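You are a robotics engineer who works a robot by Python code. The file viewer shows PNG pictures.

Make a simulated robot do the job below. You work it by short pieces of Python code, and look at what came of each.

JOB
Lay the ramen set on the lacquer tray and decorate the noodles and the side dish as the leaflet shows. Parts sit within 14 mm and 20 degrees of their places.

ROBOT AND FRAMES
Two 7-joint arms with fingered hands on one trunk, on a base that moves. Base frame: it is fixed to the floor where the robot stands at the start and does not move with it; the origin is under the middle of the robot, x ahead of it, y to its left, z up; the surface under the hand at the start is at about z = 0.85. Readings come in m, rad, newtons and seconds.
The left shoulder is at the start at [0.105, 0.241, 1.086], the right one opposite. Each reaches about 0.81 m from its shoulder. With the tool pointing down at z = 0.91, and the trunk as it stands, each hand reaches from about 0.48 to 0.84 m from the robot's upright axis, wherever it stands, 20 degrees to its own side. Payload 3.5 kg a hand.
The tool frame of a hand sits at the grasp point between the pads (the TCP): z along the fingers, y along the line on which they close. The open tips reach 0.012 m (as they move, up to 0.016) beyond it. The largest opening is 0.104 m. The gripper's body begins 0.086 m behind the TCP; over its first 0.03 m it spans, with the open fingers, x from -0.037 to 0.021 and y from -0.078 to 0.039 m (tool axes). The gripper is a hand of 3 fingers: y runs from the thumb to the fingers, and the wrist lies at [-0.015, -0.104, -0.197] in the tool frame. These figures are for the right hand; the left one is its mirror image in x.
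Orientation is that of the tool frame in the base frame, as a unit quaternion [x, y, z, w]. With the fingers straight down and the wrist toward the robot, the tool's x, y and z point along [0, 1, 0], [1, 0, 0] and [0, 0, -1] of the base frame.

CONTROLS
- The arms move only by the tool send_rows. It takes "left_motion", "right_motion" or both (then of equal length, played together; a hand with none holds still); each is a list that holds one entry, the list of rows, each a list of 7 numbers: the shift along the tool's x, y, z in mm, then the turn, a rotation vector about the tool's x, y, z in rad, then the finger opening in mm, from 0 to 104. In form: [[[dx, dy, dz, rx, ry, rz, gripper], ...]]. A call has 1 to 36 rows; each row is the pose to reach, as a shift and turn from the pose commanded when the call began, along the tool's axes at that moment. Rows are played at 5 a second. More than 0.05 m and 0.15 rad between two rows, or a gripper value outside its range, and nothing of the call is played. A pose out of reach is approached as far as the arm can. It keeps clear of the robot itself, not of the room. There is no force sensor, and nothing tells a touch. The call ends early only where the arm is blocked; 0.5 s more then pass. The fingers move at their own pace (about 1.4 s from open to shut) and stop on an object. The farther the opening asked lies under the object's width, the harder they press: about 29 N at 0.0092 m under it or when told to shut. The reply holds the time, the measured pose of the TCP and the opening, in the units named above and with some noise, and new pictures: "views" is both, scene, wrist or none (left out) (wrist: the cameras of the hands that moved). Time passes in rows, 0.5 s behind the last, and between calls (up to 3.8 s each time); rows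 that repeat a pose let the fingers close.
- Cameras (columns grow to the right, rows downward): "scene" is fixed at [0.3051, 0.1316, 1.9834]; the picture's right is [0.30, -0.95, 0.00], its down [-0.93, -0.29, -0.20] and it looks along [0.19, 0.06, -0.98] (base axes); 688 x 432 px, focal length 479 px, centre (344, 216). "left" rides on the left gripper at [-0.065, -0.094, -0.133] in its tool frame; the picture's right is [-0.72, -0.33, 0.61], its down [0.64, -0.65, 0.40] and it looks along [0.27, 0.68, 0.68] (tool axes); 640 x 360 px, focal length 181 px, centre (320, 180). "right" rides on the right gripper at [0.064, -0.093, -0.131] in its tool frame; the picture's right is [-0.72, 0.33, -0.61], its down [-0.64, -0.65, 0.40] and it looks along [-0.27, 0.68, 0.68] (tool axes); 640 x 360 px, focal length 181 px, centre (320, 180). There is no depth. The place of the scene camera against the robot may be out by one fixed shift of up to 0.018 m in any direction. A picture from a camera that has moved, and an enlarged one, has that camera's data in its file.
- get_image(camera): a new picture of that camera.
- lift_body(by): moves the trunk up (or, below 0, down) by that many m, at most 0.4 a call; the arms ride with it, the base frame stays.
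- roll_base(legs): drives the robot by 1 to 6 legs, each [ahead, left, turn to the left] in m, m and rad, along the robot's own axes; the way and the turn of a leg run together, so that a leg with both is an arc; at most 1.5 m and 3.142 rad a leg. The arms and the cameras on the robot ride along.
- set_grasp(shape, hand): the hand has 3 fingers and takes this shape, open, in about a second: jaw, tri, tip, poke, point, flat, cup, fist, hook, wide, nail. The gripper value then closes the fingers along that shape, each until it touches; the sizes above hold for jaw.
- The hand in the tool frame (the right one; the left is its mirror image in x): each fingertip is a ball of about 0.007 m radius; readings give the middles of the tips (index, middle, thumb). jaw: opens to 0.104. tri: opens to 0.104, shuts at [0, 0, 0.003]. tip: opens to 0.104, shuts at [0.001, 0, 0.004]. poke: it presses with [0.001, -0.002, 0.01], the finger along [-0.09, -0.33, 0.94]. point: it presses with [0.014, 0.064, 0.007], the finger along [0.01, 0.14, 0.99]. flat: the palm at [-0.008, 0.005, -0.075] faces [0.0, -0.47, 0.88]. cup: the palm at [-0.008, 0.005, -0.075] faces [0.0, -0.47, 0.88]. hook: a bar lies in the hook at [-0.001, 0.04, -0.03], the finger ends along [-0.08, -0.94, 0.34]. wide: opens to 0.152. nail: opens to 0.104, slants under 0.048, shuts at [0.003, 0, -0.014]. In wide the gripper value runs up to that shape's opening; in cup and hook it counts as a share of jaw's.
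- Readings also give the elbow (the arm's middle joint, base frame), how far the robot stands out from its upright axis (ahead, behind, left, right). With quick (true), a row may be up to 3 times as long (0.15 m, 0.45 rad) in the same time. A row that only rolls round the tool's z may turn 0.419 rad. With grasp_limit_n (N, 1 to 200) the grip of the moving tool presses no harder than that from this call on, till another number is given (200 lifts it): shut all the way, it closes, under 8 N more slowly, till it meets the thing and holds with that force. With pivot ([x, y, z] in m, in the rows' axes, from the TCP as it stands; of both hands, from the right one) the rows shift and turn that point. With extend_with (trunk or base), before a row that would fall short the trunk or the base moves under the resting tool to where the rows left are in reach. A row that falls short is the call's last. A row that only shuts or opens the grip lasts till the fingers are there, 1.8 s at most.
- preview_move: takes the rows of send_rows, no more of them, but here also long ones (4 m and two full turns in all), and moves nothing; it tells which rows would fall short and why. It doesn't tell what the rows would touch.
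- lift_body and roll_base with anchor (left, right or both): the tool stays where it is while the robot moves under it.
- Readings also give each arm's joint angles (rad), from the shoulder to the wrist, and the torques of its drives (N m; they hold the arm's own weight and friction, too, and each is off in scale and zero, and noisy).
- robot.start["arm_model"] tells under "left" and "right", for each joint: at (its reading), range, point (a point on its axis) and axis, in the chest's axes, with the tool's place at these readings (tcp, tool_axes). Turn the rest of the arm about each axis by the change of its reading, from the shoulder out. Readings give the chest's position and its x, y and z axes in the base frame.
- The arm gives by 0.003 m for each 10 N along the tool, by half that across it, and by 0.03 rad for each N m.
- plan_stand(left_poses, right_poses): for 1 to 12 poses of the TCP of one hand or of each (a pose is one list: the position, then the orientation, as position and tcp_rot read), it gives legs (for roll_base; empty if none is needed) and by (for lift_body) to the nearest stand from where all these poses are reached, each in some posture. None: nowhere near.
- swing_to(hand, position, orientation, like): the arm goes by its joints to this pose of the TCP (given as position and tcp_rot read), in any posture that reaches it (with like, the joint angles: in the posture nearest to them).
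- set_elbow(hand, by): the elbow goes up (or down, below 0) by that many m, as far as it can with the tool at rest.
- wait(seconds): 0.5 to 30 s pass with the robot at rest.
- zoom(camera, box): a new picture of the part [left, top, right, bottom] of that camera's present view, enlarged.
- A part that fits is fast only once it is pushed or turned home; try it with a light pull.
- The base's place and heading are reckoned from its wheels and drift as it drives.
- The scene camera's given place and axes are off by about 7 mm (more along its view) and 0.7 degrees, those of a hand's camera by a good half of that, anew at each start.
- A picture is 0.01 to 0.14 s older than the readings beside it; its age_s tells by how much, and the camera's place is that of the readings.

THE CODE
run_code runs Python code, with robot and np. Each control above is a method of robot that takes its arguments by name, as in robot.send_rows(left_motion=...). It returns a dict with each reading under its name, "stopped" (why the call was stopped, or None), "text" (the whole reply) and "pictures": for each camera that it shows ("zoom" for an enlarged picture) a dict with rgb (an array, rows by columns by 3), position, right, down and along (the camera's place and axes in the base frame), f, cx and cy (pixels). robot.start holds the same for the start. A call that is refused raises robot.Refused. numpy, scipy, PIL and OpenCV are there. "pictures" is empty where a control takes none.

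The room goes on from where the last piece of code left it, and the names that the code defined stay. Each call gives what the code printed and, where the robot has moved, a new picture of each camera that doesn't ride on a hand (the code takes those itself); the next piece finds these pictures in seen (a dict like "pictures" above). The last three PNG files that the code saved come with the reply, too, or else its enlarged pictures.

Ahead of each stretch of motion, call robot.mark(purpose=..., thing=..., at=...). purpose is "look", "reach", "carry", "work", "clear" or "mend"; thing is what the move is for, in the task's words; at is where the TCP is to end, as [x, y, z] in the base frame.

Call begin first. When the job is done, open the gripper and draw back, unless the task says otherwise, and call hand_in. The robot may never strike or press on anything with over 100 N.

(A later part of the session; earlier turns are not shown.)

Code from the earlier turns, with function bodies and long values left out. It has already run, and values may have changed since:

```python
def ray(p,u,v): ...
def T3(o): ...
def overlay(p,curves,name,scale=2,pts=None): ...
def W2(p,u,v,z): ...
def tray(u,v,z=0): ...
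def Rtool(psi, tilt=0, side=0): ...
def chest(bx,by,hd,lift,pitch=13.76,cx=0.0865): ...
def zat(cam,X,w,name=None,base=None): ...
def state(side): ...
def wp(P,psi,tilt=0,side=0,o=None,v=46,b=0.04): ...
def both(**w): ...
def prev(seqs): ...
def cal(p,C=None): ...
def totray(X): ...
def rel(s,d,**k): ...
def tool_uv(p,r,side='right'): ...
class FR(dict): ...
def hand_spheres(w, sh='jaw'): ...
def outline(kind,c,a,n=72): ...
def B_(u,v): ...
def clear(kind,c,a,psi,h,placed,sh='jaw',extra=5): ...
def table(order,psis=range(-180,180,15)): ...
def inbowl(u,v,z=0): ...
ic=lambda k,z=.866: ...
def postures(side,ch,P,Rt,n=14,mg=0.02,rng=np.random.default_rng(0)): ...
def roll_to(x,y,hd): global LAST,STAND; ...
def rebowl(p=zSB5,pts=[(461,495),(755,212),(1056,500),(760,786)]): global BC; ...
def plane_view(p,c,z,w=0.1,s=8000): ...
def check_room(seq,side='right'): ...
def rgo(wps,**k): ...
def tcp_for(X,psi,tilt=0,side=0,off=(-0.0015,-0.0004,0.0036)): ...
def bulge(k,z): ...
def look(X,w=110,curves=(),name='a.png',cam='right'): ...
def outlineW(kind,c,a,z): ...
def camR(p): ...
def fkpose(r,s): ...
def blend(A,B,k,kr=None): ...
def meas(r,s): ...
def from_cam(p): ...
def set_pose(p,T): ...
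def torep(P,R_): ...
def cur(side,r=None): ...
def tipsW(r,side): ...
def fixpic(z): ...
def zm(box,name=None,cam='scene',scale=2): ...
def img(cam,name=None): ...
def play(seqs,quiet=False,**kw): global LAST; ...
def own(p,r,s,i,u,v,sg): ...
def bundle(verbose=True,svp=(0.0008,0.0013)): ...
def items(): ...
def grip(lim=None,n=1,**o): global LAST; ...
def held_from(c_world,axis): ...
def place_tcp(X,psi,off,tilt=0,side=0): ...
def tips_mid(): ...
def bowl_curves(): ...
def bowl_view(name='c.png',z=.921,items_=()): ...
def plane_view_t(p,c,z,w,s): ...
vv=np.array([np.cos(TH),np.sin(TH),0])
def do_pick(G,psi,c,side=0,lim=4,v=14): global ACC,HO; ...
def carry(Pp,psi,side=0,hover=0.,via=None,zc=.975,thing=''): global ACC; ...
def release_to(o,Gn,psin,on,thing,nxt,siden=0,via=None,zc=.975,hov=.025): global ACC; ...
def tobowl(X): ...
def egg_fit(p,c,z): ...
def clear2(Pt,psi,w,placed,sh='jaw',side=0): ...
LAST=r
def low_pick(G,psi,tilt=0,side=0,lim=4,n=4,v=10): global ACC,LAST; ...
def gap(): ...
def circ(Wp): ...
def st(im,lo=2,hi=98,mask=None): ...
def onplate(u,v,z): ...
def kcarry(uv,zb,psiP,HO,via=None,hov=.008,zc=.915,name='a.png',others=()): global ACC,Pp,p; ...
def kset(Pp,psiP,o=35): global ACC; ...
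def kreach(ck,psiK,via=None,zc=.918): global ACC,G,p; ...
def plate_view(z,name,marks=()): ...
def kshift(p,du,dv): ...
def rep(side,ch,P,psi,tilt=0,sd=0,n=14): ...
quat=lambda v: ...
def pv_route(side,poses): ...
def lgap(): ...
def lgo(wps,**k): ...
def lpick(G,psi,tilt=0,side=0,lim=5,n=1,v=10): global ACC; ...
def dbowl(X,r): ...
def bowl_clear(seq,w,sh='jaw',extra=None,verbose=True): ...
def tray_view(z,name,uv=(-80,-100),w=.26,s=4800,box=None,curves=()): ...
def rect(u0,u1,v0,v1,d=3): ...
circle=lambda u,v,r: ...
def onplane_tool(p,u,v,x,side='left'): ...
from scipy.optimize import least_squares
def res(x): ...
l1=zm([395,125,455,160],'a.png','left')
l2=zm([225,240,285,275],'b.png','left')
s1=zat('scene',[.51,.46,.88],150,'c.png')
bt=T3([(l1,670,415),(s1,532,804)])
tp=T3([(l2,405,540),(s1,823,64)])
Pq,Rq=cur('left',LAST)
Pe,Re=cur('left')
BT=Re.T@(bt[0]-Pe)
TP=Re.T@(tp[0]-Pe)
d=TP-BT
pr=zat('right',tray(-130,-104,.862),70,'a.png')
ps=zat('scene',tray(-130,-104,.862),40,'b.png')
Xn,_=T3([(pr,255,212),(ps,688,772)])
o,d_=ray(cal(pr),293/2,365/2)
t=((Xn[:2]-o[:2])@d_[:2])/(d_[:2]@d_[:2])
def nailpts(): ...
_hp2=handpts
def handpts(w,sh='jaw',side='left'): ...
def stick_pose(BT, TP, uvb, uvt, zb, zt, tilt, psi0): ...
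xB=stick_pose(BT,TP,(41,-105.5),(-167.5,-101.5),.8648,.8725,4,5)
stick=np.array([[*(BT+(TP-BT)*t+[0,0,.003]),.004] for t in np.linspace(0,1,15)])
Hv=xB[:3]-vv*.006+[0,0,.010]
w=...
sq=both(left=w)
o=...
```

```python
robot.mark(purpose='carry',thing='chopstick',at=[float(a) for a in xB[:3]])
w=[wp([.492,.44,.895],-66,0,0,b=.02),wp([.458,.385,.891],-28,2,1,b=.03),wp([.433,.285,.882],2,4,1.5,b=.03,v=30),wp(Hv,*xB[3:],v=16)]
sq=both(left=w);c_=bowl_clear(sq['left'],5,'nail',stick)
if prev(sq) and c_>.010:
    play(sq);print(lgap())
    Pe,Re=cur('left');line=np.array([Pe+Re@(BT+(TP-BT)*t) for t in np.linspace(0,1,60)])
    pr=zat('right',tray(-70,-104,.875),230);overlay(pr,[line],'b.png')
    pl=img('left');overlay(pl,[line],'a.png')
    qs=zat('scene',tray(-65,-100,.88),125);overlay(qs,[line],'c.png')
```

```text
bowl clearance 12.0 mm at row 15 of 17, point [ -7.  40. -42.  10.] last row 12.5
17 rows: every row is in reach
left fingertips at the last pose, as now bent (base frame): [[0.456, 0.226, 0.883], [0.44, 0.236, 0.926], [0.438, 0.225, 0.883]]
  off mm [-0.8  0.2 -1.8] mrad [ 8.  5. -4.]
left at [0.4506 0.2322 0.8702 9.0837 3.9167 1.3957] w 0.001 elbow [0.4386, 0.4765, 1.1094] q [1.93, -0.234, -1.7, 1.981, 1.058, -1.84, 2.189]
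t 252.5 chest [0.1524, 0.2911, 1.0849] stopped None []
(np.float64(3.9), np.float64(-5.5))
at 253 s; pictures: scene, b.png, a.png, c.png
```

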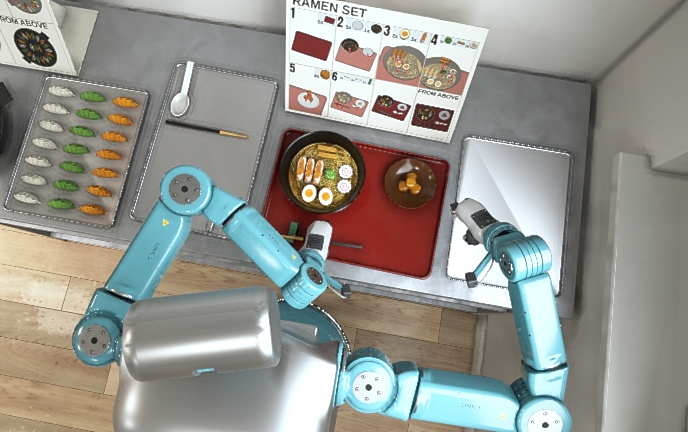

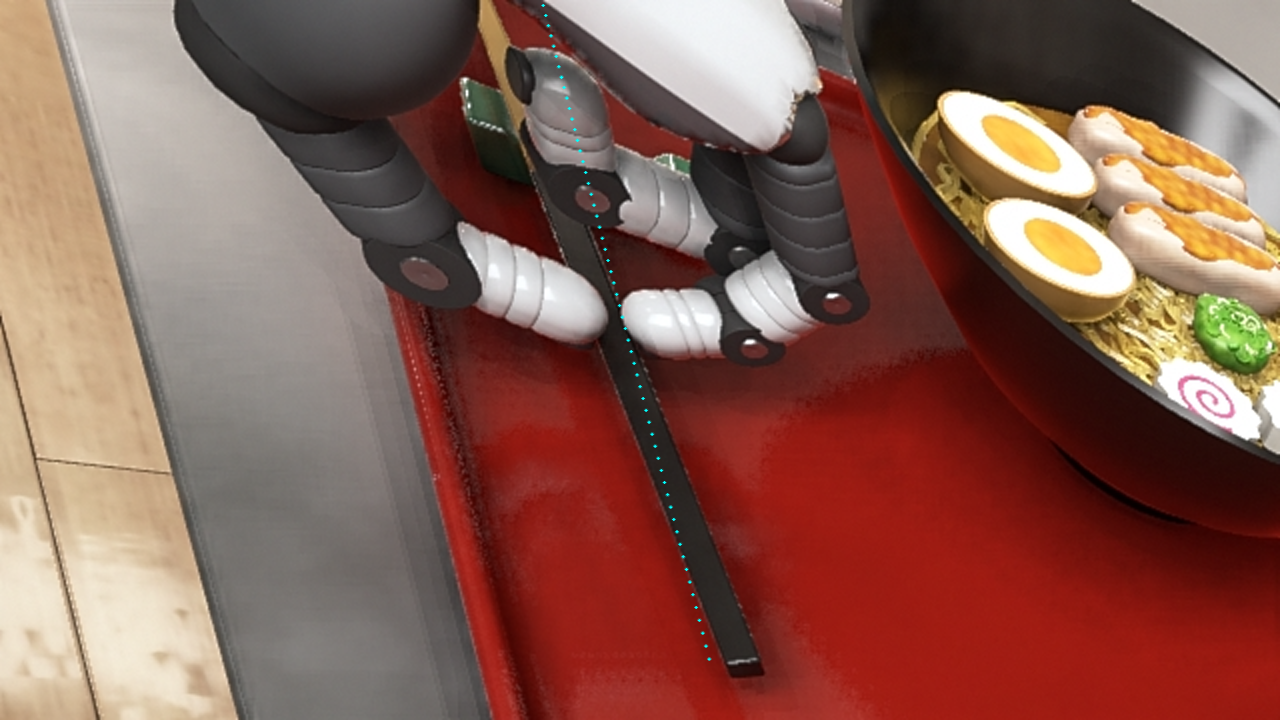

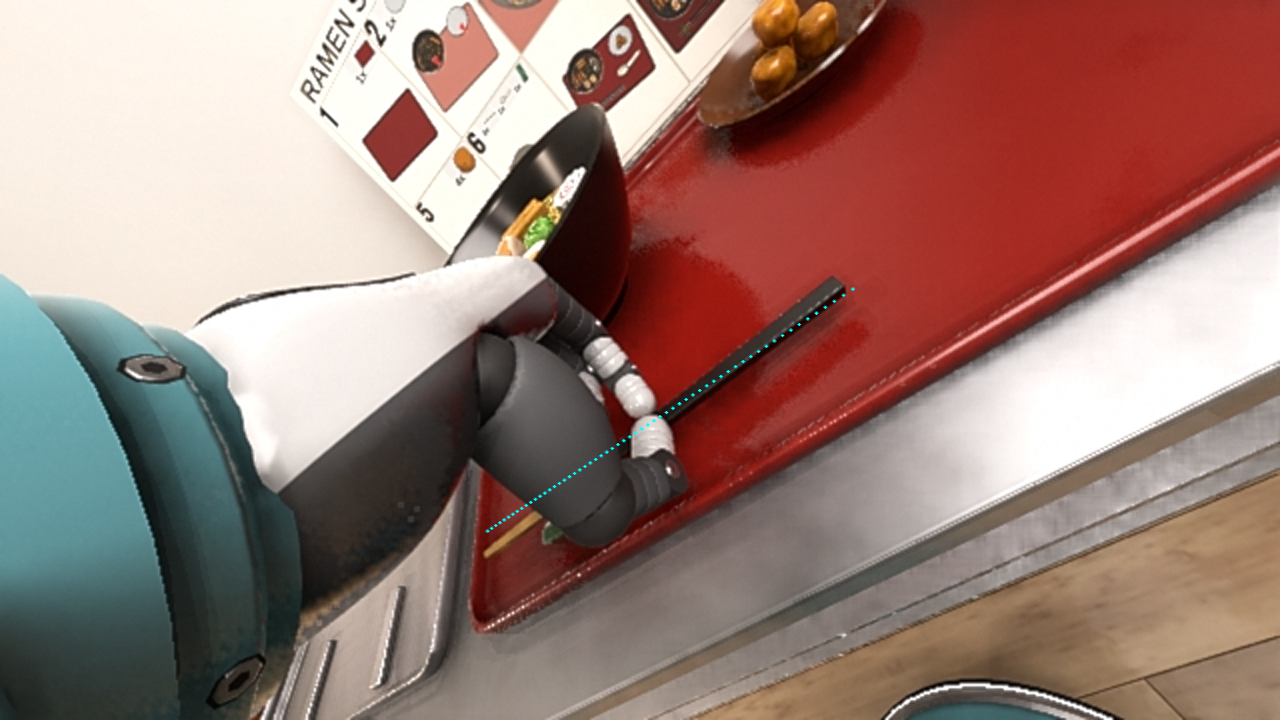

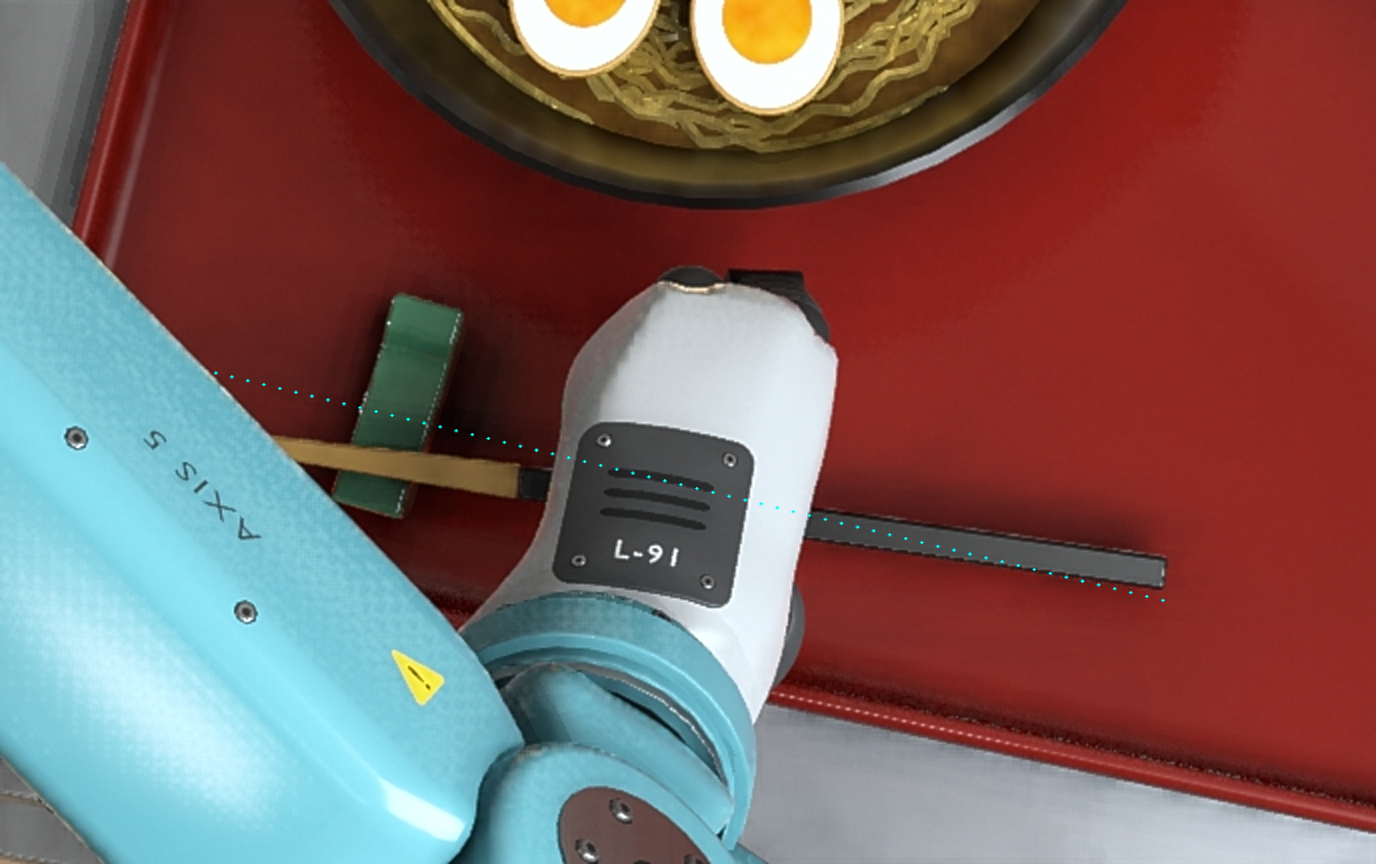

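```python
l1=zm([390,125,450,160],'a.png','left');l2=zm([225,250,285,285],'b.png','left')
print(T3([(pr,743,662),(qs,1164,572)]))
```

```text
(array([0.4613, 0.1379, 0.8722]), [8.103097045665955e-05, 8.103097045673226e-05])
at 253 s; pictures: a.png, b.png
```

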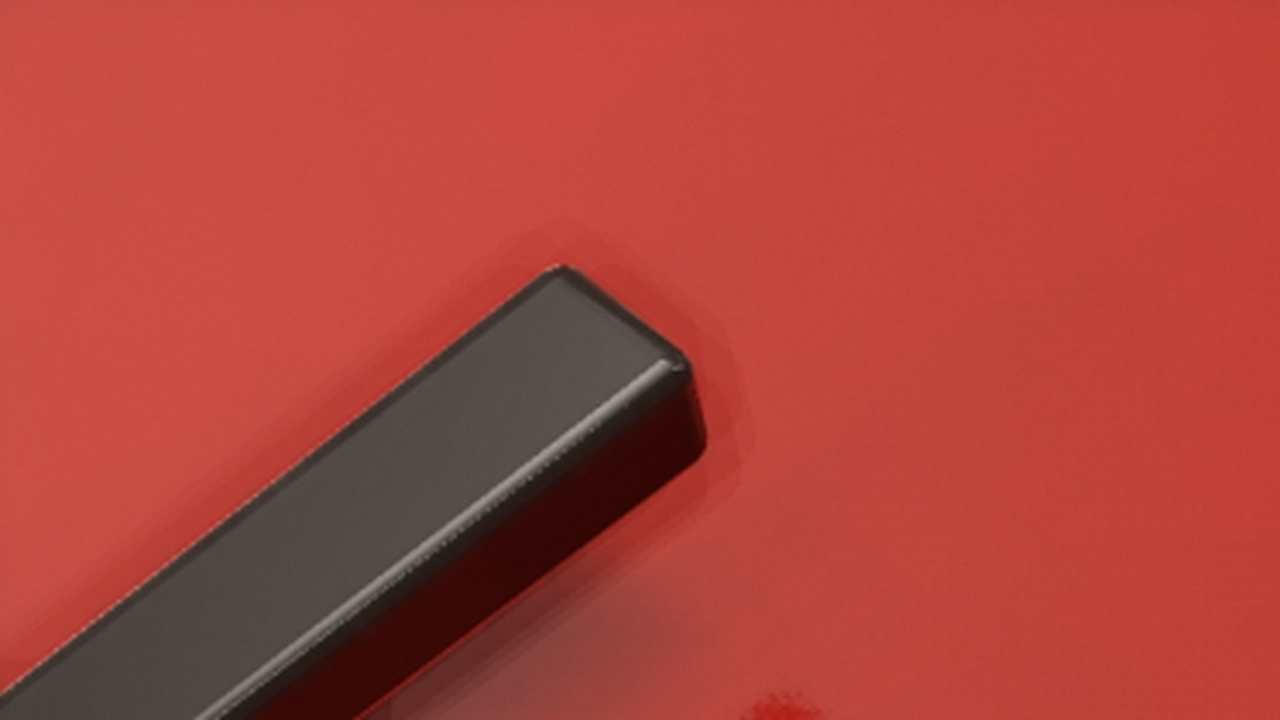

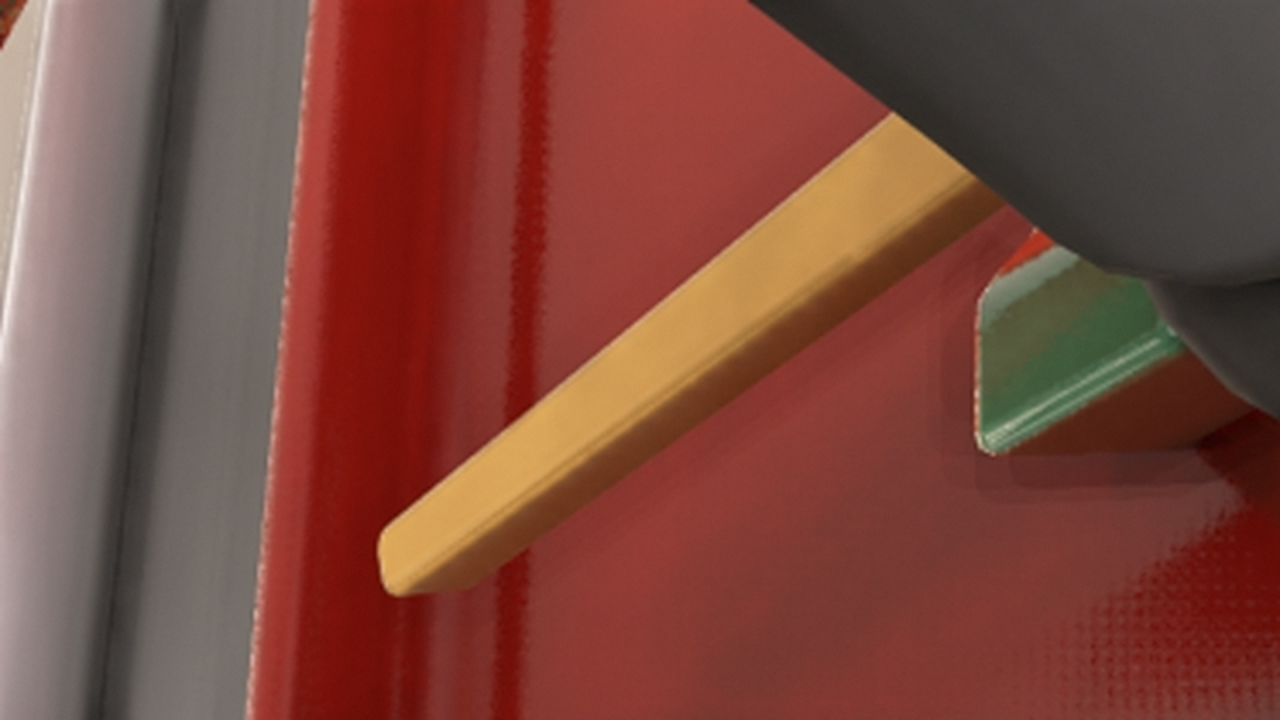

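```python
bt=T3([(l1,625,315),(pr,743,662),(qs,1164,572)]);md=T3([(pr,527,120),(qs,519,481)]);print(bt,md)
def on_ray_len(p_,u,v,A,L,guess):
    o,d_=ray(cal(p_),u/2,v/2);d_=d_/np.linalg.norm(d_);b=d_@(o-A);c=(o-A)@(o-A)-L*L;r_=np.sqrt(max(b*b-c,0));c1=[o+d_*t for t in (-b-r_,-b+r_)];return min(c1,key=lambda x:np.linalg.norm(x-guess))
o1,d1=ray(cal(qs),519/2,481/2);o2,d2=ray(cal(qs),275/2,447/2);n_=np.cross(d1,ray(cal(qs),1164/2,572/2)[1]);o3,d3=ray(cal(l2),383/2,565/2)
tp=o3+d3*((o1-o3)@n_)/(d3@n_);print('tip by plane',tp,np.linalg.norm(tp-bt[0]),'by length',on_ray_len(l2,383,565,bt[0],.2085,tp))
Pe,Re=cur('left');BT=Re.T@(bt[0]-Pe);TP=Re.T@(on_ray_len(l2,383,565,bt[0],.2085,tp)*.5+tp*.5-Pe);d=TP-BT;print('tool',BT.round(4),TP.round(4),np.linalg.norm(d),'yaw',np.degrees(np.arctan2(d[1],d[0])),'pitch',np.degrees(np.arctan2(-d[2],d[0])))
print(totray(bt[0]),totray(tp),totray(md[0]))
xB=stick_pose(BT,TP,(40.5,-103),(-168,-100),.8648,.8725,0,5);print(xB.round(4),totray(xB[:3]));bowl_clear([(xB,0)],5,'nail')
```

```text
(array([0.4614, 0.1376, 0.8734]), [0.0006888198099161279, 0.0005755516949203492, 0.00043183756959677336]) (array([0.4366, 0.2734, 0.8932]), [0.0006843572267469888, 0.0006843572267470768])
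tip by plane [0.4283 0.3393 0.885 ] 0.20468341029874304 by length [0.4298 0.3435 0.8825]
tool [-0.0951 -0.0038 -0.0062] [ 0.1114 -0.003  -0.0114] 0.20658449589648828 yaw 0.2194478545269233 pitch 1.4315987356091384
[  40.0585 -105.5285] [-163.6559 -121.7266] [ -97.3468 -118.926 ]
[0.4607 0.2336 0.8598 4.1821 0.     0.6831] [-55.6338 -98.2136]
bowl clearance 6.6 mm at row 1 of 1, point [ 20.  22. -70.  10.] last row 6.6
at 253 s; pictures: none, as the robot has not moved
```

```python
xB=stick_pose(BT,TP,(40.5,-104.8),(-168,-101.2),.8652,.8728,3,5);print(xB.round(4),totray(xB[:3]));bowl_clear([(xB,0)],5,'nail')
robot.mark(purpose='carry',thing='chopstick',at=[float(a) for a in xB[:3]]);ACC=14.
lgo([wp(xB[:3]+[0,0,.006],*xB[3:],v=5,b=.002),wp(xB[:3],*xB[3:],v=4)]);print(lgap(),LAST['left_joint torques'])
Pe,Re=cur('left');line=np.array([tray(u,-104.8+(40.5-u)/208.5*3.6,.8652+(40.5-u)/208.5*.0076) for u in np.linspace(-168,40.5,60)])
pr=zat('right',tray(-70,-104,.875),230);overlay(pr,[line],'b.png')
pl=zm([220,120,460,300],None,'left');overlay(pl,[line],'a.png')
qs=zat('scene',tray(-65,-100,.88),125);overlay(qs,[line],'c.png')
```

```text
[0.4597 0.2335 0.8603 3.9081 3.     0.647 ] [-55.6055 -99.2927]
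bowl clearance 10.1 mm at row 1 of 1, point [ -7.  40. -42.  10.] last row 10.1
5 rows: every row is in reach
left fingertips at the last pose, as now bent (base frame): [[0.465, 0.227, 0.873], [0.452, 0.237, 0.917], [0.447, 0.227, 0.873]]
  off mm [ 0.3 -0.1 -0.8] mrad [-0. -2. -2.]
left at [0.4598 0.2334 0.86   3.8531 3.0544 0.6414] w 0.0024 elbow [0.4415, 0.4978, 1.0834] q [1.831, -0.164, -1.686, 2.004, 0.93, -1.815, 2.051]
t 254.0 chest [0.1526, 0.2917, 1.0871] stopped None []
(np.float64(2.3), np.float64(-7.1)) [10.78, 0.38, 5.56, -0.03, -0.56, -0.29, -0.01]
at 254 s; pictures: scene, b.png, a.png, c.png
```

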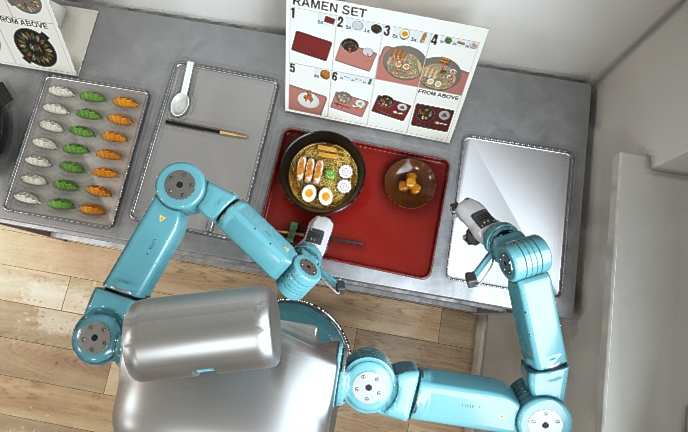

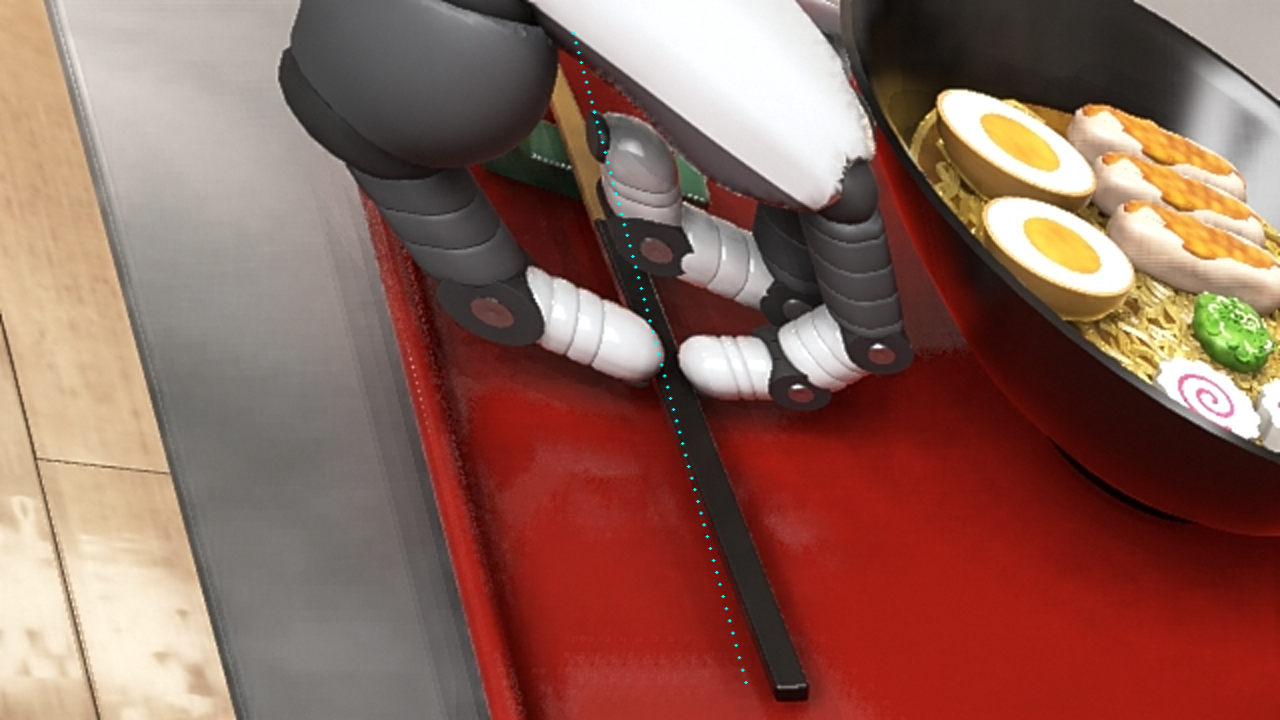

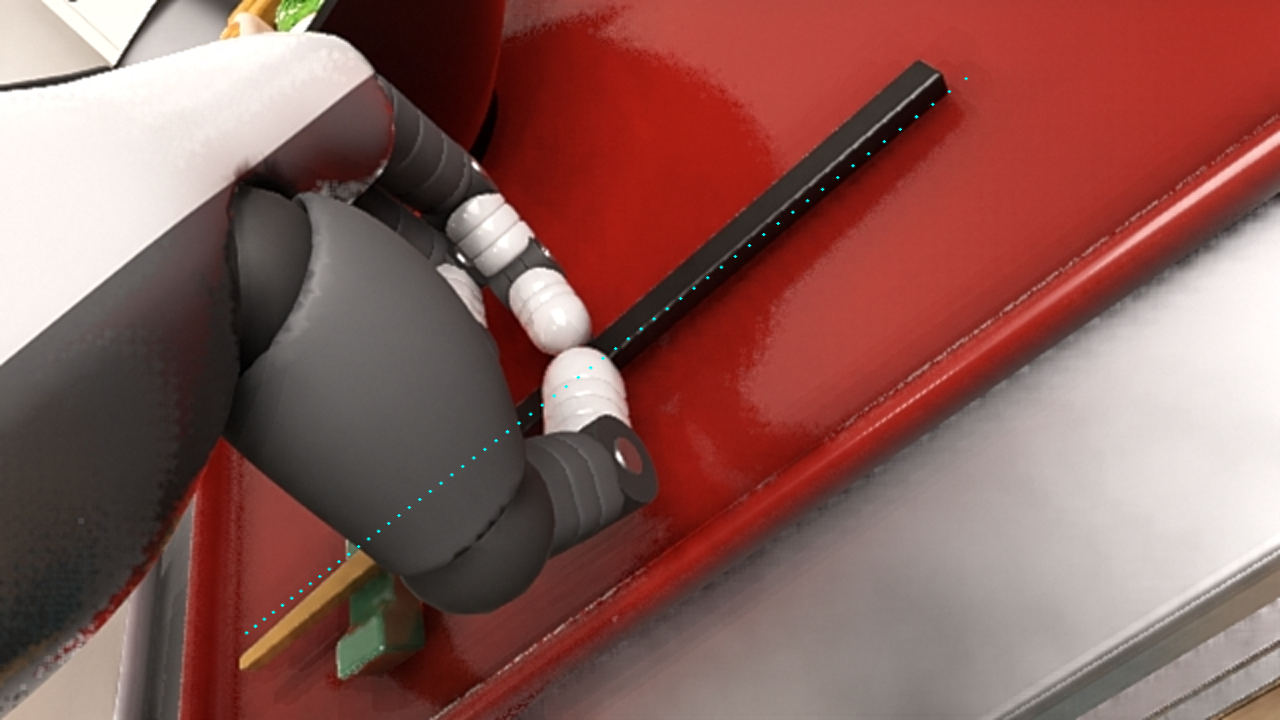

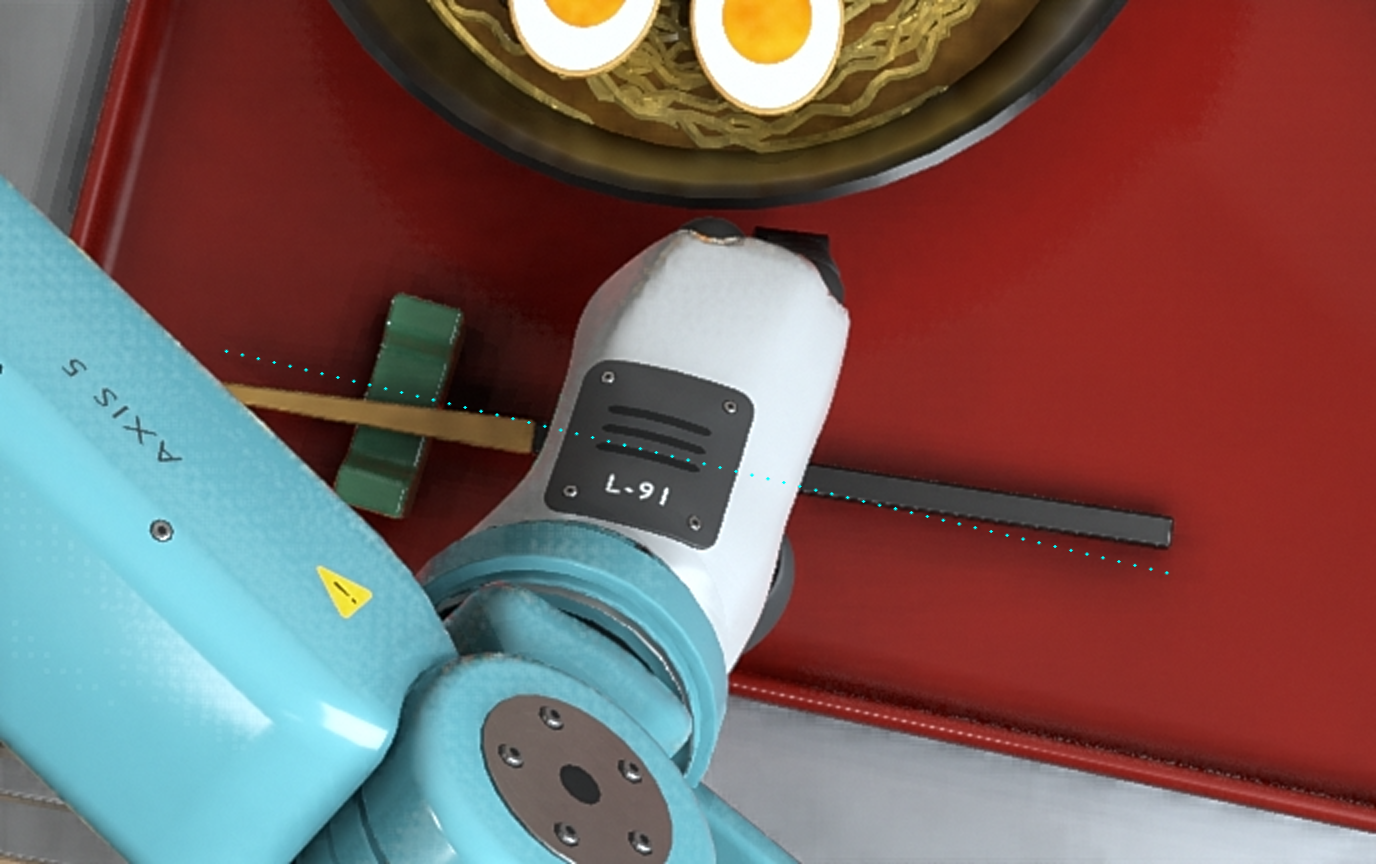

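```python
bt=T3([(pr,791,685),(qs,1170,532),(pl,930,68)]);md=T3([(pr,603,220),(qs,534,437)]);print(bt,totray(bt[0]),md,totray(md[0]))
Pe,Re=cur('left');piv=np.array([-.003,-.002,-.005]);Pv=Pe+Re@piv;s0=state('left')
ps2=s0[3]-6.0;P2=Pv-Rtool(ps2,*s0[4:])@piv;print(P2,ps2);bowl_clear([(np.r_[P2,ps2,s0[4:]],0)],5,'nail')
ACC=14.;lgo([wp(s0[:3]*.5+P2*.5,s0[3]-3,*s0[4:],v=3,b=.001),wp(P2,ps2,*s0[4:],v=2)]) if False else None
rows=[(np.r_[s0[:3]+(P2-s0[:3])*t,s0[3]-6*t,s0[4:]],0.) for t in (.2,.5,.8,1.)]
play({'left':rows});print(lgap())
pr=zat('right',tray(-70,-104,.875),230);overlay(pr,[line],'b.png')
qs=zat('scene',tray(-65,-100,.88),125);overlay(qs,[line],'c.png')
```

```text
(array([0.4712, 0.1393, 0.8633]), [0.00011470606599787566, 0.0001495973619255585, 0.00011283707116170845]) [ 39.2251 -95.6501] (array([0.4493, 0.2761, 0.8715]), [0.000712141469071146, 0.0007121414690711045]) [ -98.9559 -106.0922]
[0.4602 0.2334 0.8601] -2.1502805886851277
bowl clearance 8.4 mm at row 1 of 1, point [ 20.  22. -70.  10.] last row 8.4
  off mm [ 0.2  0.6 -0.1] mrad [ 2. -0.  4.]
left at [ 0.4603  0.2336  0.86   -2.0606  3.0921  0.667 ] w 0.0025 elbow [0.4398, 0.5063, 1.0711] q [1.798, -0.122, -1.662, 2.042, 0.873, -1.794, 1.941]
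t 255.2 chest [0.1533, 0.2928, 1.086] stopped None []
(np.float64(2.3), np.float64(-7.1))
at 255 s; pictures: scene, b.png, c.png
```

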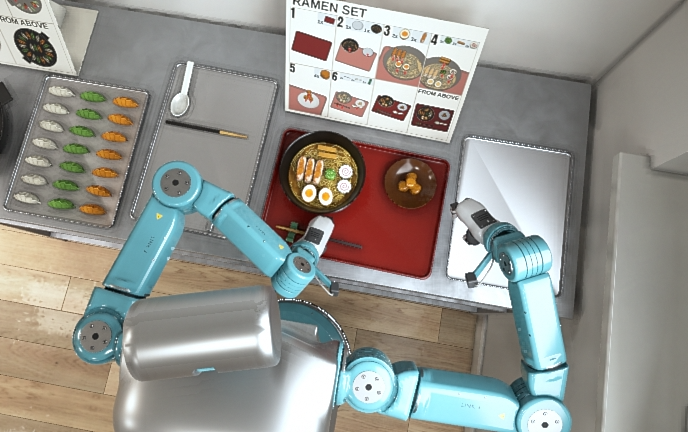

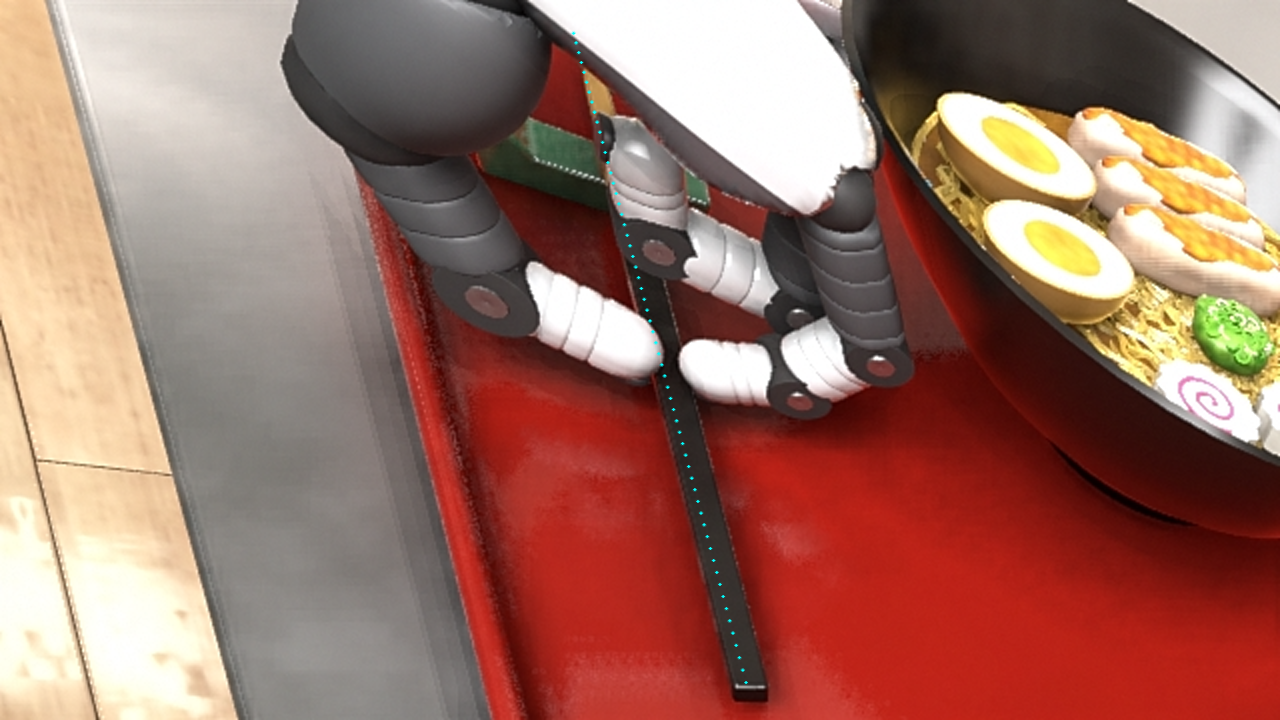

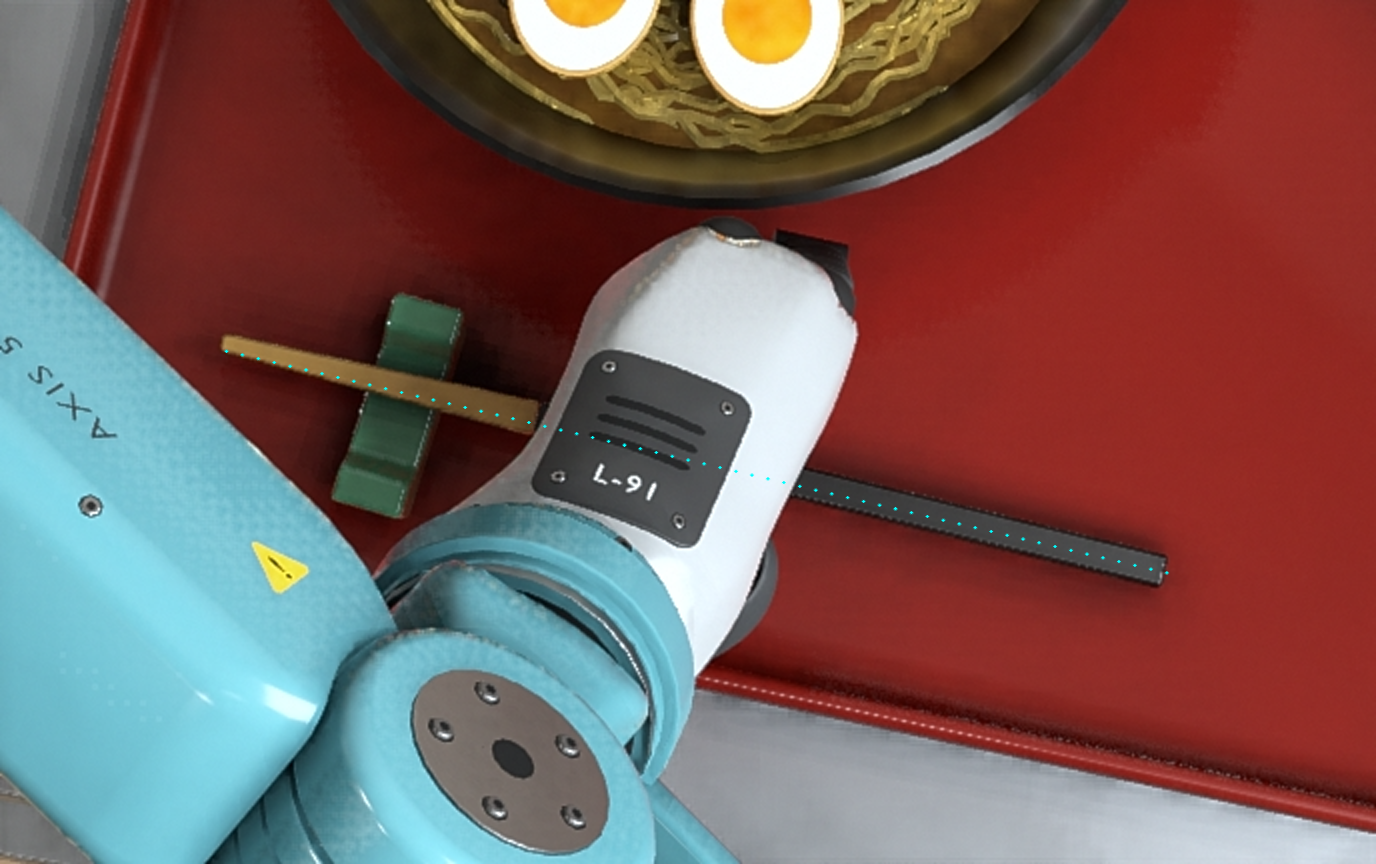

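```python
s0=state('left');robot.mark(purpose='clear',thing='chopstick',at=[float(a) for a in s0[:3]+[-.02,0.02,.022]]);grip(left=17)
qs=zat('scene',tray(-65,-100,.88),125);overlay(qs,[line],'b.png')
aA=-84.4;dA=np.array([np.cos(np.radians(aA)),np.sin(np.radians(aA)),0]);tipA=np.array([0.6455,0.490,0]);gA=tipA-dA*.117;psiA=aA+90
Hv=np.r_[gA[:2],.878]
w=[wp(s0[:3]-vv*.003+[0,0,.011],*s0[3:],v=7,b=.002),wp([.437,.275,.884],0,3,0,v=25,b=.02),wp([.456,.375,.892],2,1,0,b=.04),wp([.56,.49,.895],4,0,0,b=.05),wp(Hv+[0,0,.01],psiA,0,0,b=.008),wp(Hv,psiA,0,0,v=14)]
ACC=18.;sq=both(left=w);c_=bowl_clear(sq['left'],5,'nail');print(prev(sq))
for x,o in sq['left'][:10]: print(x.round(3),round(bowl_clear([(x,o)],5,'nail',verbose=False)*1000))
```

```text
left w 0.0169 tips [[-0.0032, 0.016, -0.0124], [0.0079, -0.0042, -0.0475], [-0.0027, -0.017, -0.0142]] off [ 0.3  0.3 -0.1] t 256.4
bowl clearance 7.6 mm at row 1 of 14, point [ 20.  22. -70.  10.] last row 145.3
14 rows: every row is in reach
left fingertips at the last pose, as now bent (base frame): [[0.65, 0.601, 0.891], [0.629, 0.61, 0.926], [0.617, 0.598, 0.893]]
True
[ 0.459  0.234  0.865 -2.061  3.092  0.667] 8
[ 0.456  0.236  0.872 -1.929  3.086  0.624] 9
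[ 0.447  0.255  0.878 -1.004  3.045  0.325] 9
[0.44  0.282 0.884 0.095 2.822 0.028] 10
[0.447 0.325 0.888 1.004 1.996 0.   ] 11
[0.459 0.369 0.891 1.857 1.194 0.   ] 23
[0.484 0.406 0.893 2.541 0.73  0.   ] 38
[0.515 0.44  0.894 3.126 0.437 0.   ] 58
[0.544 0.474 0.894 3.707 0.169 0.   ] 86
[0.572 0.51  0.894 4.264 0.023 0.   ] 102
at 256 s; pictures: scene, b.png
```

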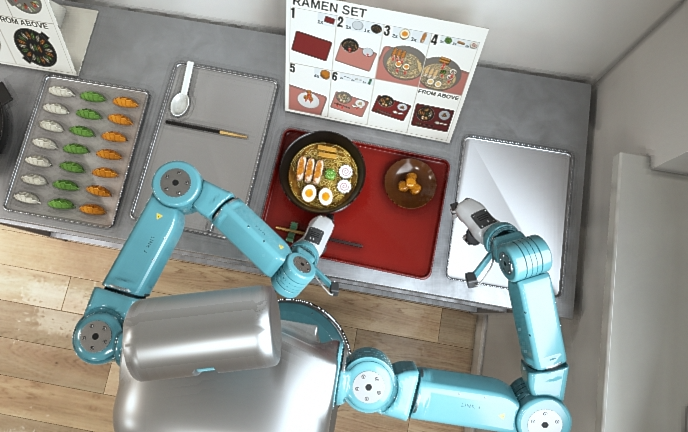

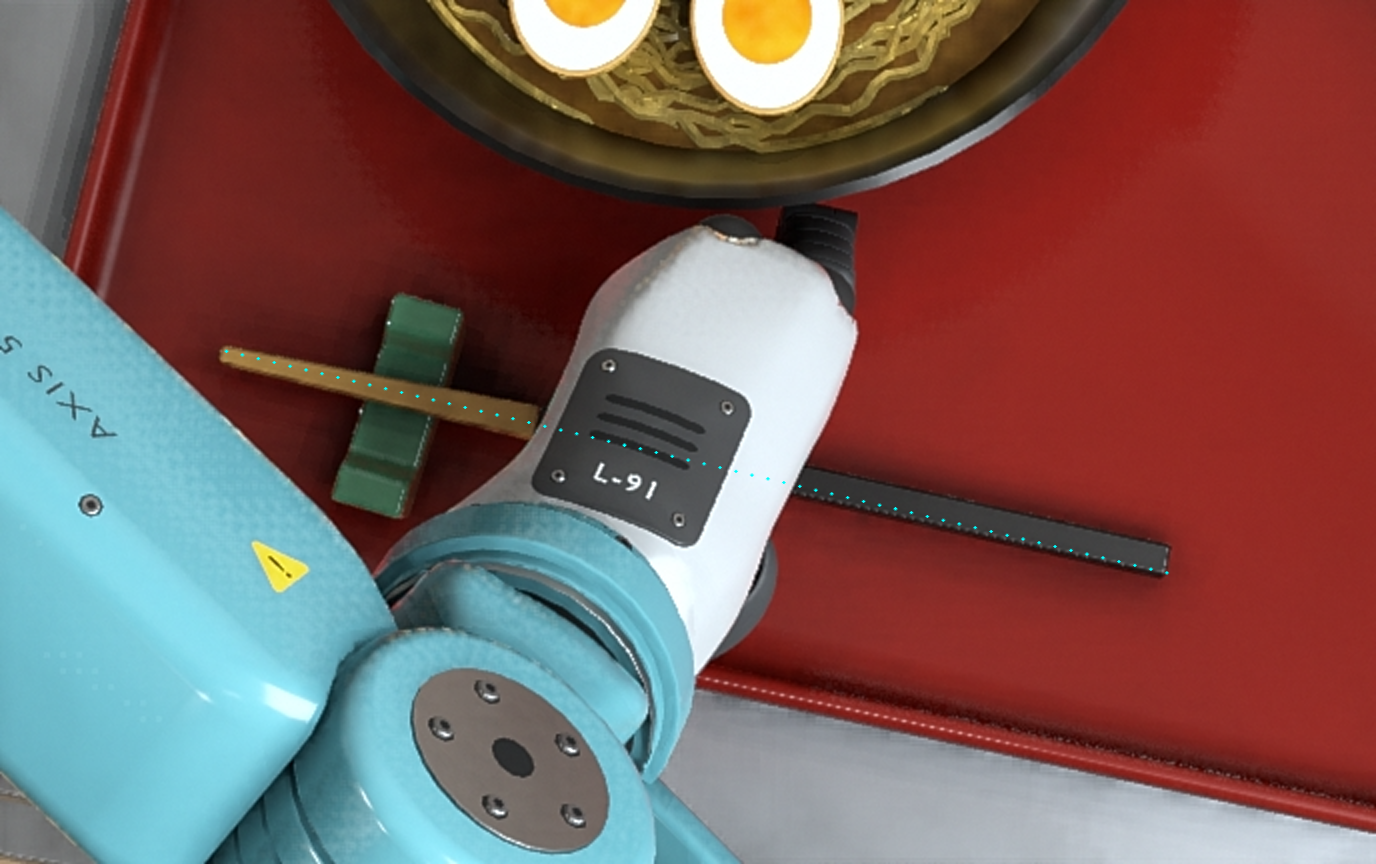

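```python
w=[wp(s0[:3]-vv*.002+[0,0,.013],s0[3],7,s0[5],v=5,b=.002),wp([.436,.252,.882],-1,6,0,v=20,b=.012),wp([.434,.305,.888],0,3,0,b=.025),wp([.462,.385,.893],2,1,0,b=.04),wp([.56,.49,.895],4,0,0,b=.05),wp(Hv+[0,0,.01],psiA,0,0,b=.008),wp(Hv,psiA,0,0,v=14)]
ACC=18.;sq=both(left=w);c_=bowl_clear(sq['left'],5,'nail');ok=prev(sq)
print([(x[:3].round(3).tolist(),round(bowl_clear([(x,o)],5,'nail',verbose=False)*1000)) for x,o in sq['left'][:10]])
if ok:
    robot.mark(purpose='reach',thing='second chopstick',at=[float(gA[0]),float(gA[1]),.855])
    play(sq)
    lineA=np.array([tipA-dA*t+[0,0,.8605] for t in np.arange(0,.209,.003)])
    p=look([*gA[:2],.865],230,[lineA],'a.png',cam='left');print(LAST['left_fingertips'])
    NOMS=[rect(-137.5,-122.5,-131.5,-84),[(u,-101.6) for u in range(-170,41,3)],[(u,-114.4) for u in range(-170,41,3)]]
    tray_view(.867,'c.png',(-65,-100),.26,4800,curves=NOMS)
```

```text
bowl clearance 8.5 mm at row 1 of 15, point [ 20.  22. -70.  10.] last row 145.3
15 rows: left hand would fall short: row 4, 5 (row 4: the arm would meet the robot's body; short by 0.004 m and 0.0 rad; another posture of the arm reaches the last pose; with extend_with the robot looks for a place from which the rows are in reach)
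left fingertips at the last pose, as now bent (base frame): [[0.65, 0.601, 0.891], [0.629, 0.61, 0.926], [0.617, 0.598, 0.893]]
[([0.46, 0.234, 0.864], 8), ([0.459, 0.234, 0.869], 10), ([0.455, 0.236, 0.874], 11), ([0.441, 0.249, 0.88], 16), ([0.435, 0.28, 0.885], 15), ([0.441, 0.324, 0.889], 15), ([0.457, 0.367, 0.892], 23), ([0.481, 0.405, 0.893], 38), ([0.512, 0.439, 0.894], 58), ([0.543, 0.473, 0.894], 86)]
at 256 s; pictures: scene
```

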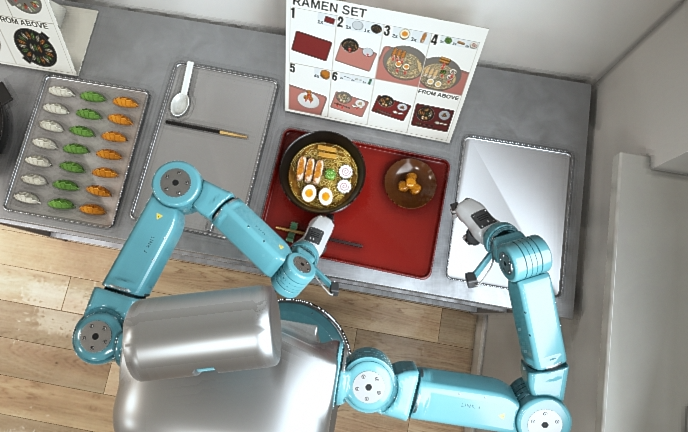

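```python
w=[wp(s0[:3]-vv*.0025+[0,0,.013],s0[3],3.5,s0[5],v=5,b=.002),wp([.439,.252,.882],0,2,0,o=8,v=18,b=.012),wp([.435,.305,.887],1,1,0,v=35,b=.025),wp([.462,.385,.893],2,0,0,b=.04),wp([.56,.49,.895],4,0,0,o=17,b=.05),wp(Hv+[0,0,.01],psiA,0,0,b=.008),wp(Hv,psiA,0,0,v=14)]
ACC=18.;sq=both(left=w);c_=bowl_clear(sq['left'],5,'nail');ok=prev(sq)
print([(x[:3].round(3).tolist(),o,round(bowl_clear([(x,o)],5,'nail',verbose=False)*1000)) for x,o in sq['left'][:10]])
if ok:
    robot.mark(purpose='reach',thing='second chopstick',at=[float(gA[0]),float(gA[1]),.855])
    play(sq)
    lineA=np.array([tipA-dA*t+[0,0,.8605] for t in np.arange(0,.209,.003)])
    p=look([*gA[:2],.865],230,[lineA],'a.png',cam='left');print(LAST['left_fingertips'])
    NOMS=[rect(-137.5,-122.5,-131.5,-84),[(u,-101.6) for u in range(-170,41,3)],[(u,-114.4) for u in range(-170,41,3)]]
    tray_view(.867,'c.png',(-65,-100),.26,4800,curves=NOMS)
```

```text
bowl clearance 7.5 mm at row 2 of 16, point [ 20.  22. -70.  10.] last row 145.3
16 rows: every row is in reach
left fingertips at the last pose, as now bent (base frame): [[0.65, 0.601, 0.891], [0.629, 0.61, 0.926], [0.617, 0.598, 0.893]]
[([0.46, 0.234, 0.864], 17.0, 8), ([0.459, 0.234, 0.869], 17.0, 8), ([0.456, 0.235, 0.874], 8.0, 9), ([0.445, 0.246, 0.879], 8.0, 12), ([0.438, 0.269, 0.884], 8.0, 12), ([0.437, 0.303, 0.887], 8.0, 13), ([0.448, 0.343, 0.89], 8.0, 16), ([0.466, 0.383, 0.892], 8.0, 28), ([0.492, 0.417, 0.894], 17.0, 44), ([0.522, 0.449, 0.894], 17.0, 66)]
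  off mm [-0.4 -0.6  0.1] mrad [ 3. -2. -4.]
left at [0.6339 0.6062 0.878  5.5176 0.0563 0.0527] w 0.0165 elbow [0.3104, 0.7835, 1.1057] q [1.984, 0.927, -1.791, 1.864, 1.084, -1.079, 1.049]
t 260.0 chest [0.1546, 0.2919, 1.0827] stopped None []
[[-0.0032, 0.016, -0.0124], [0.0089, -0.0038, -0.0471], [-0.0024, -0.0161, -0.0147]]
at 260 s; pictures: scene, a.png, c.png
```

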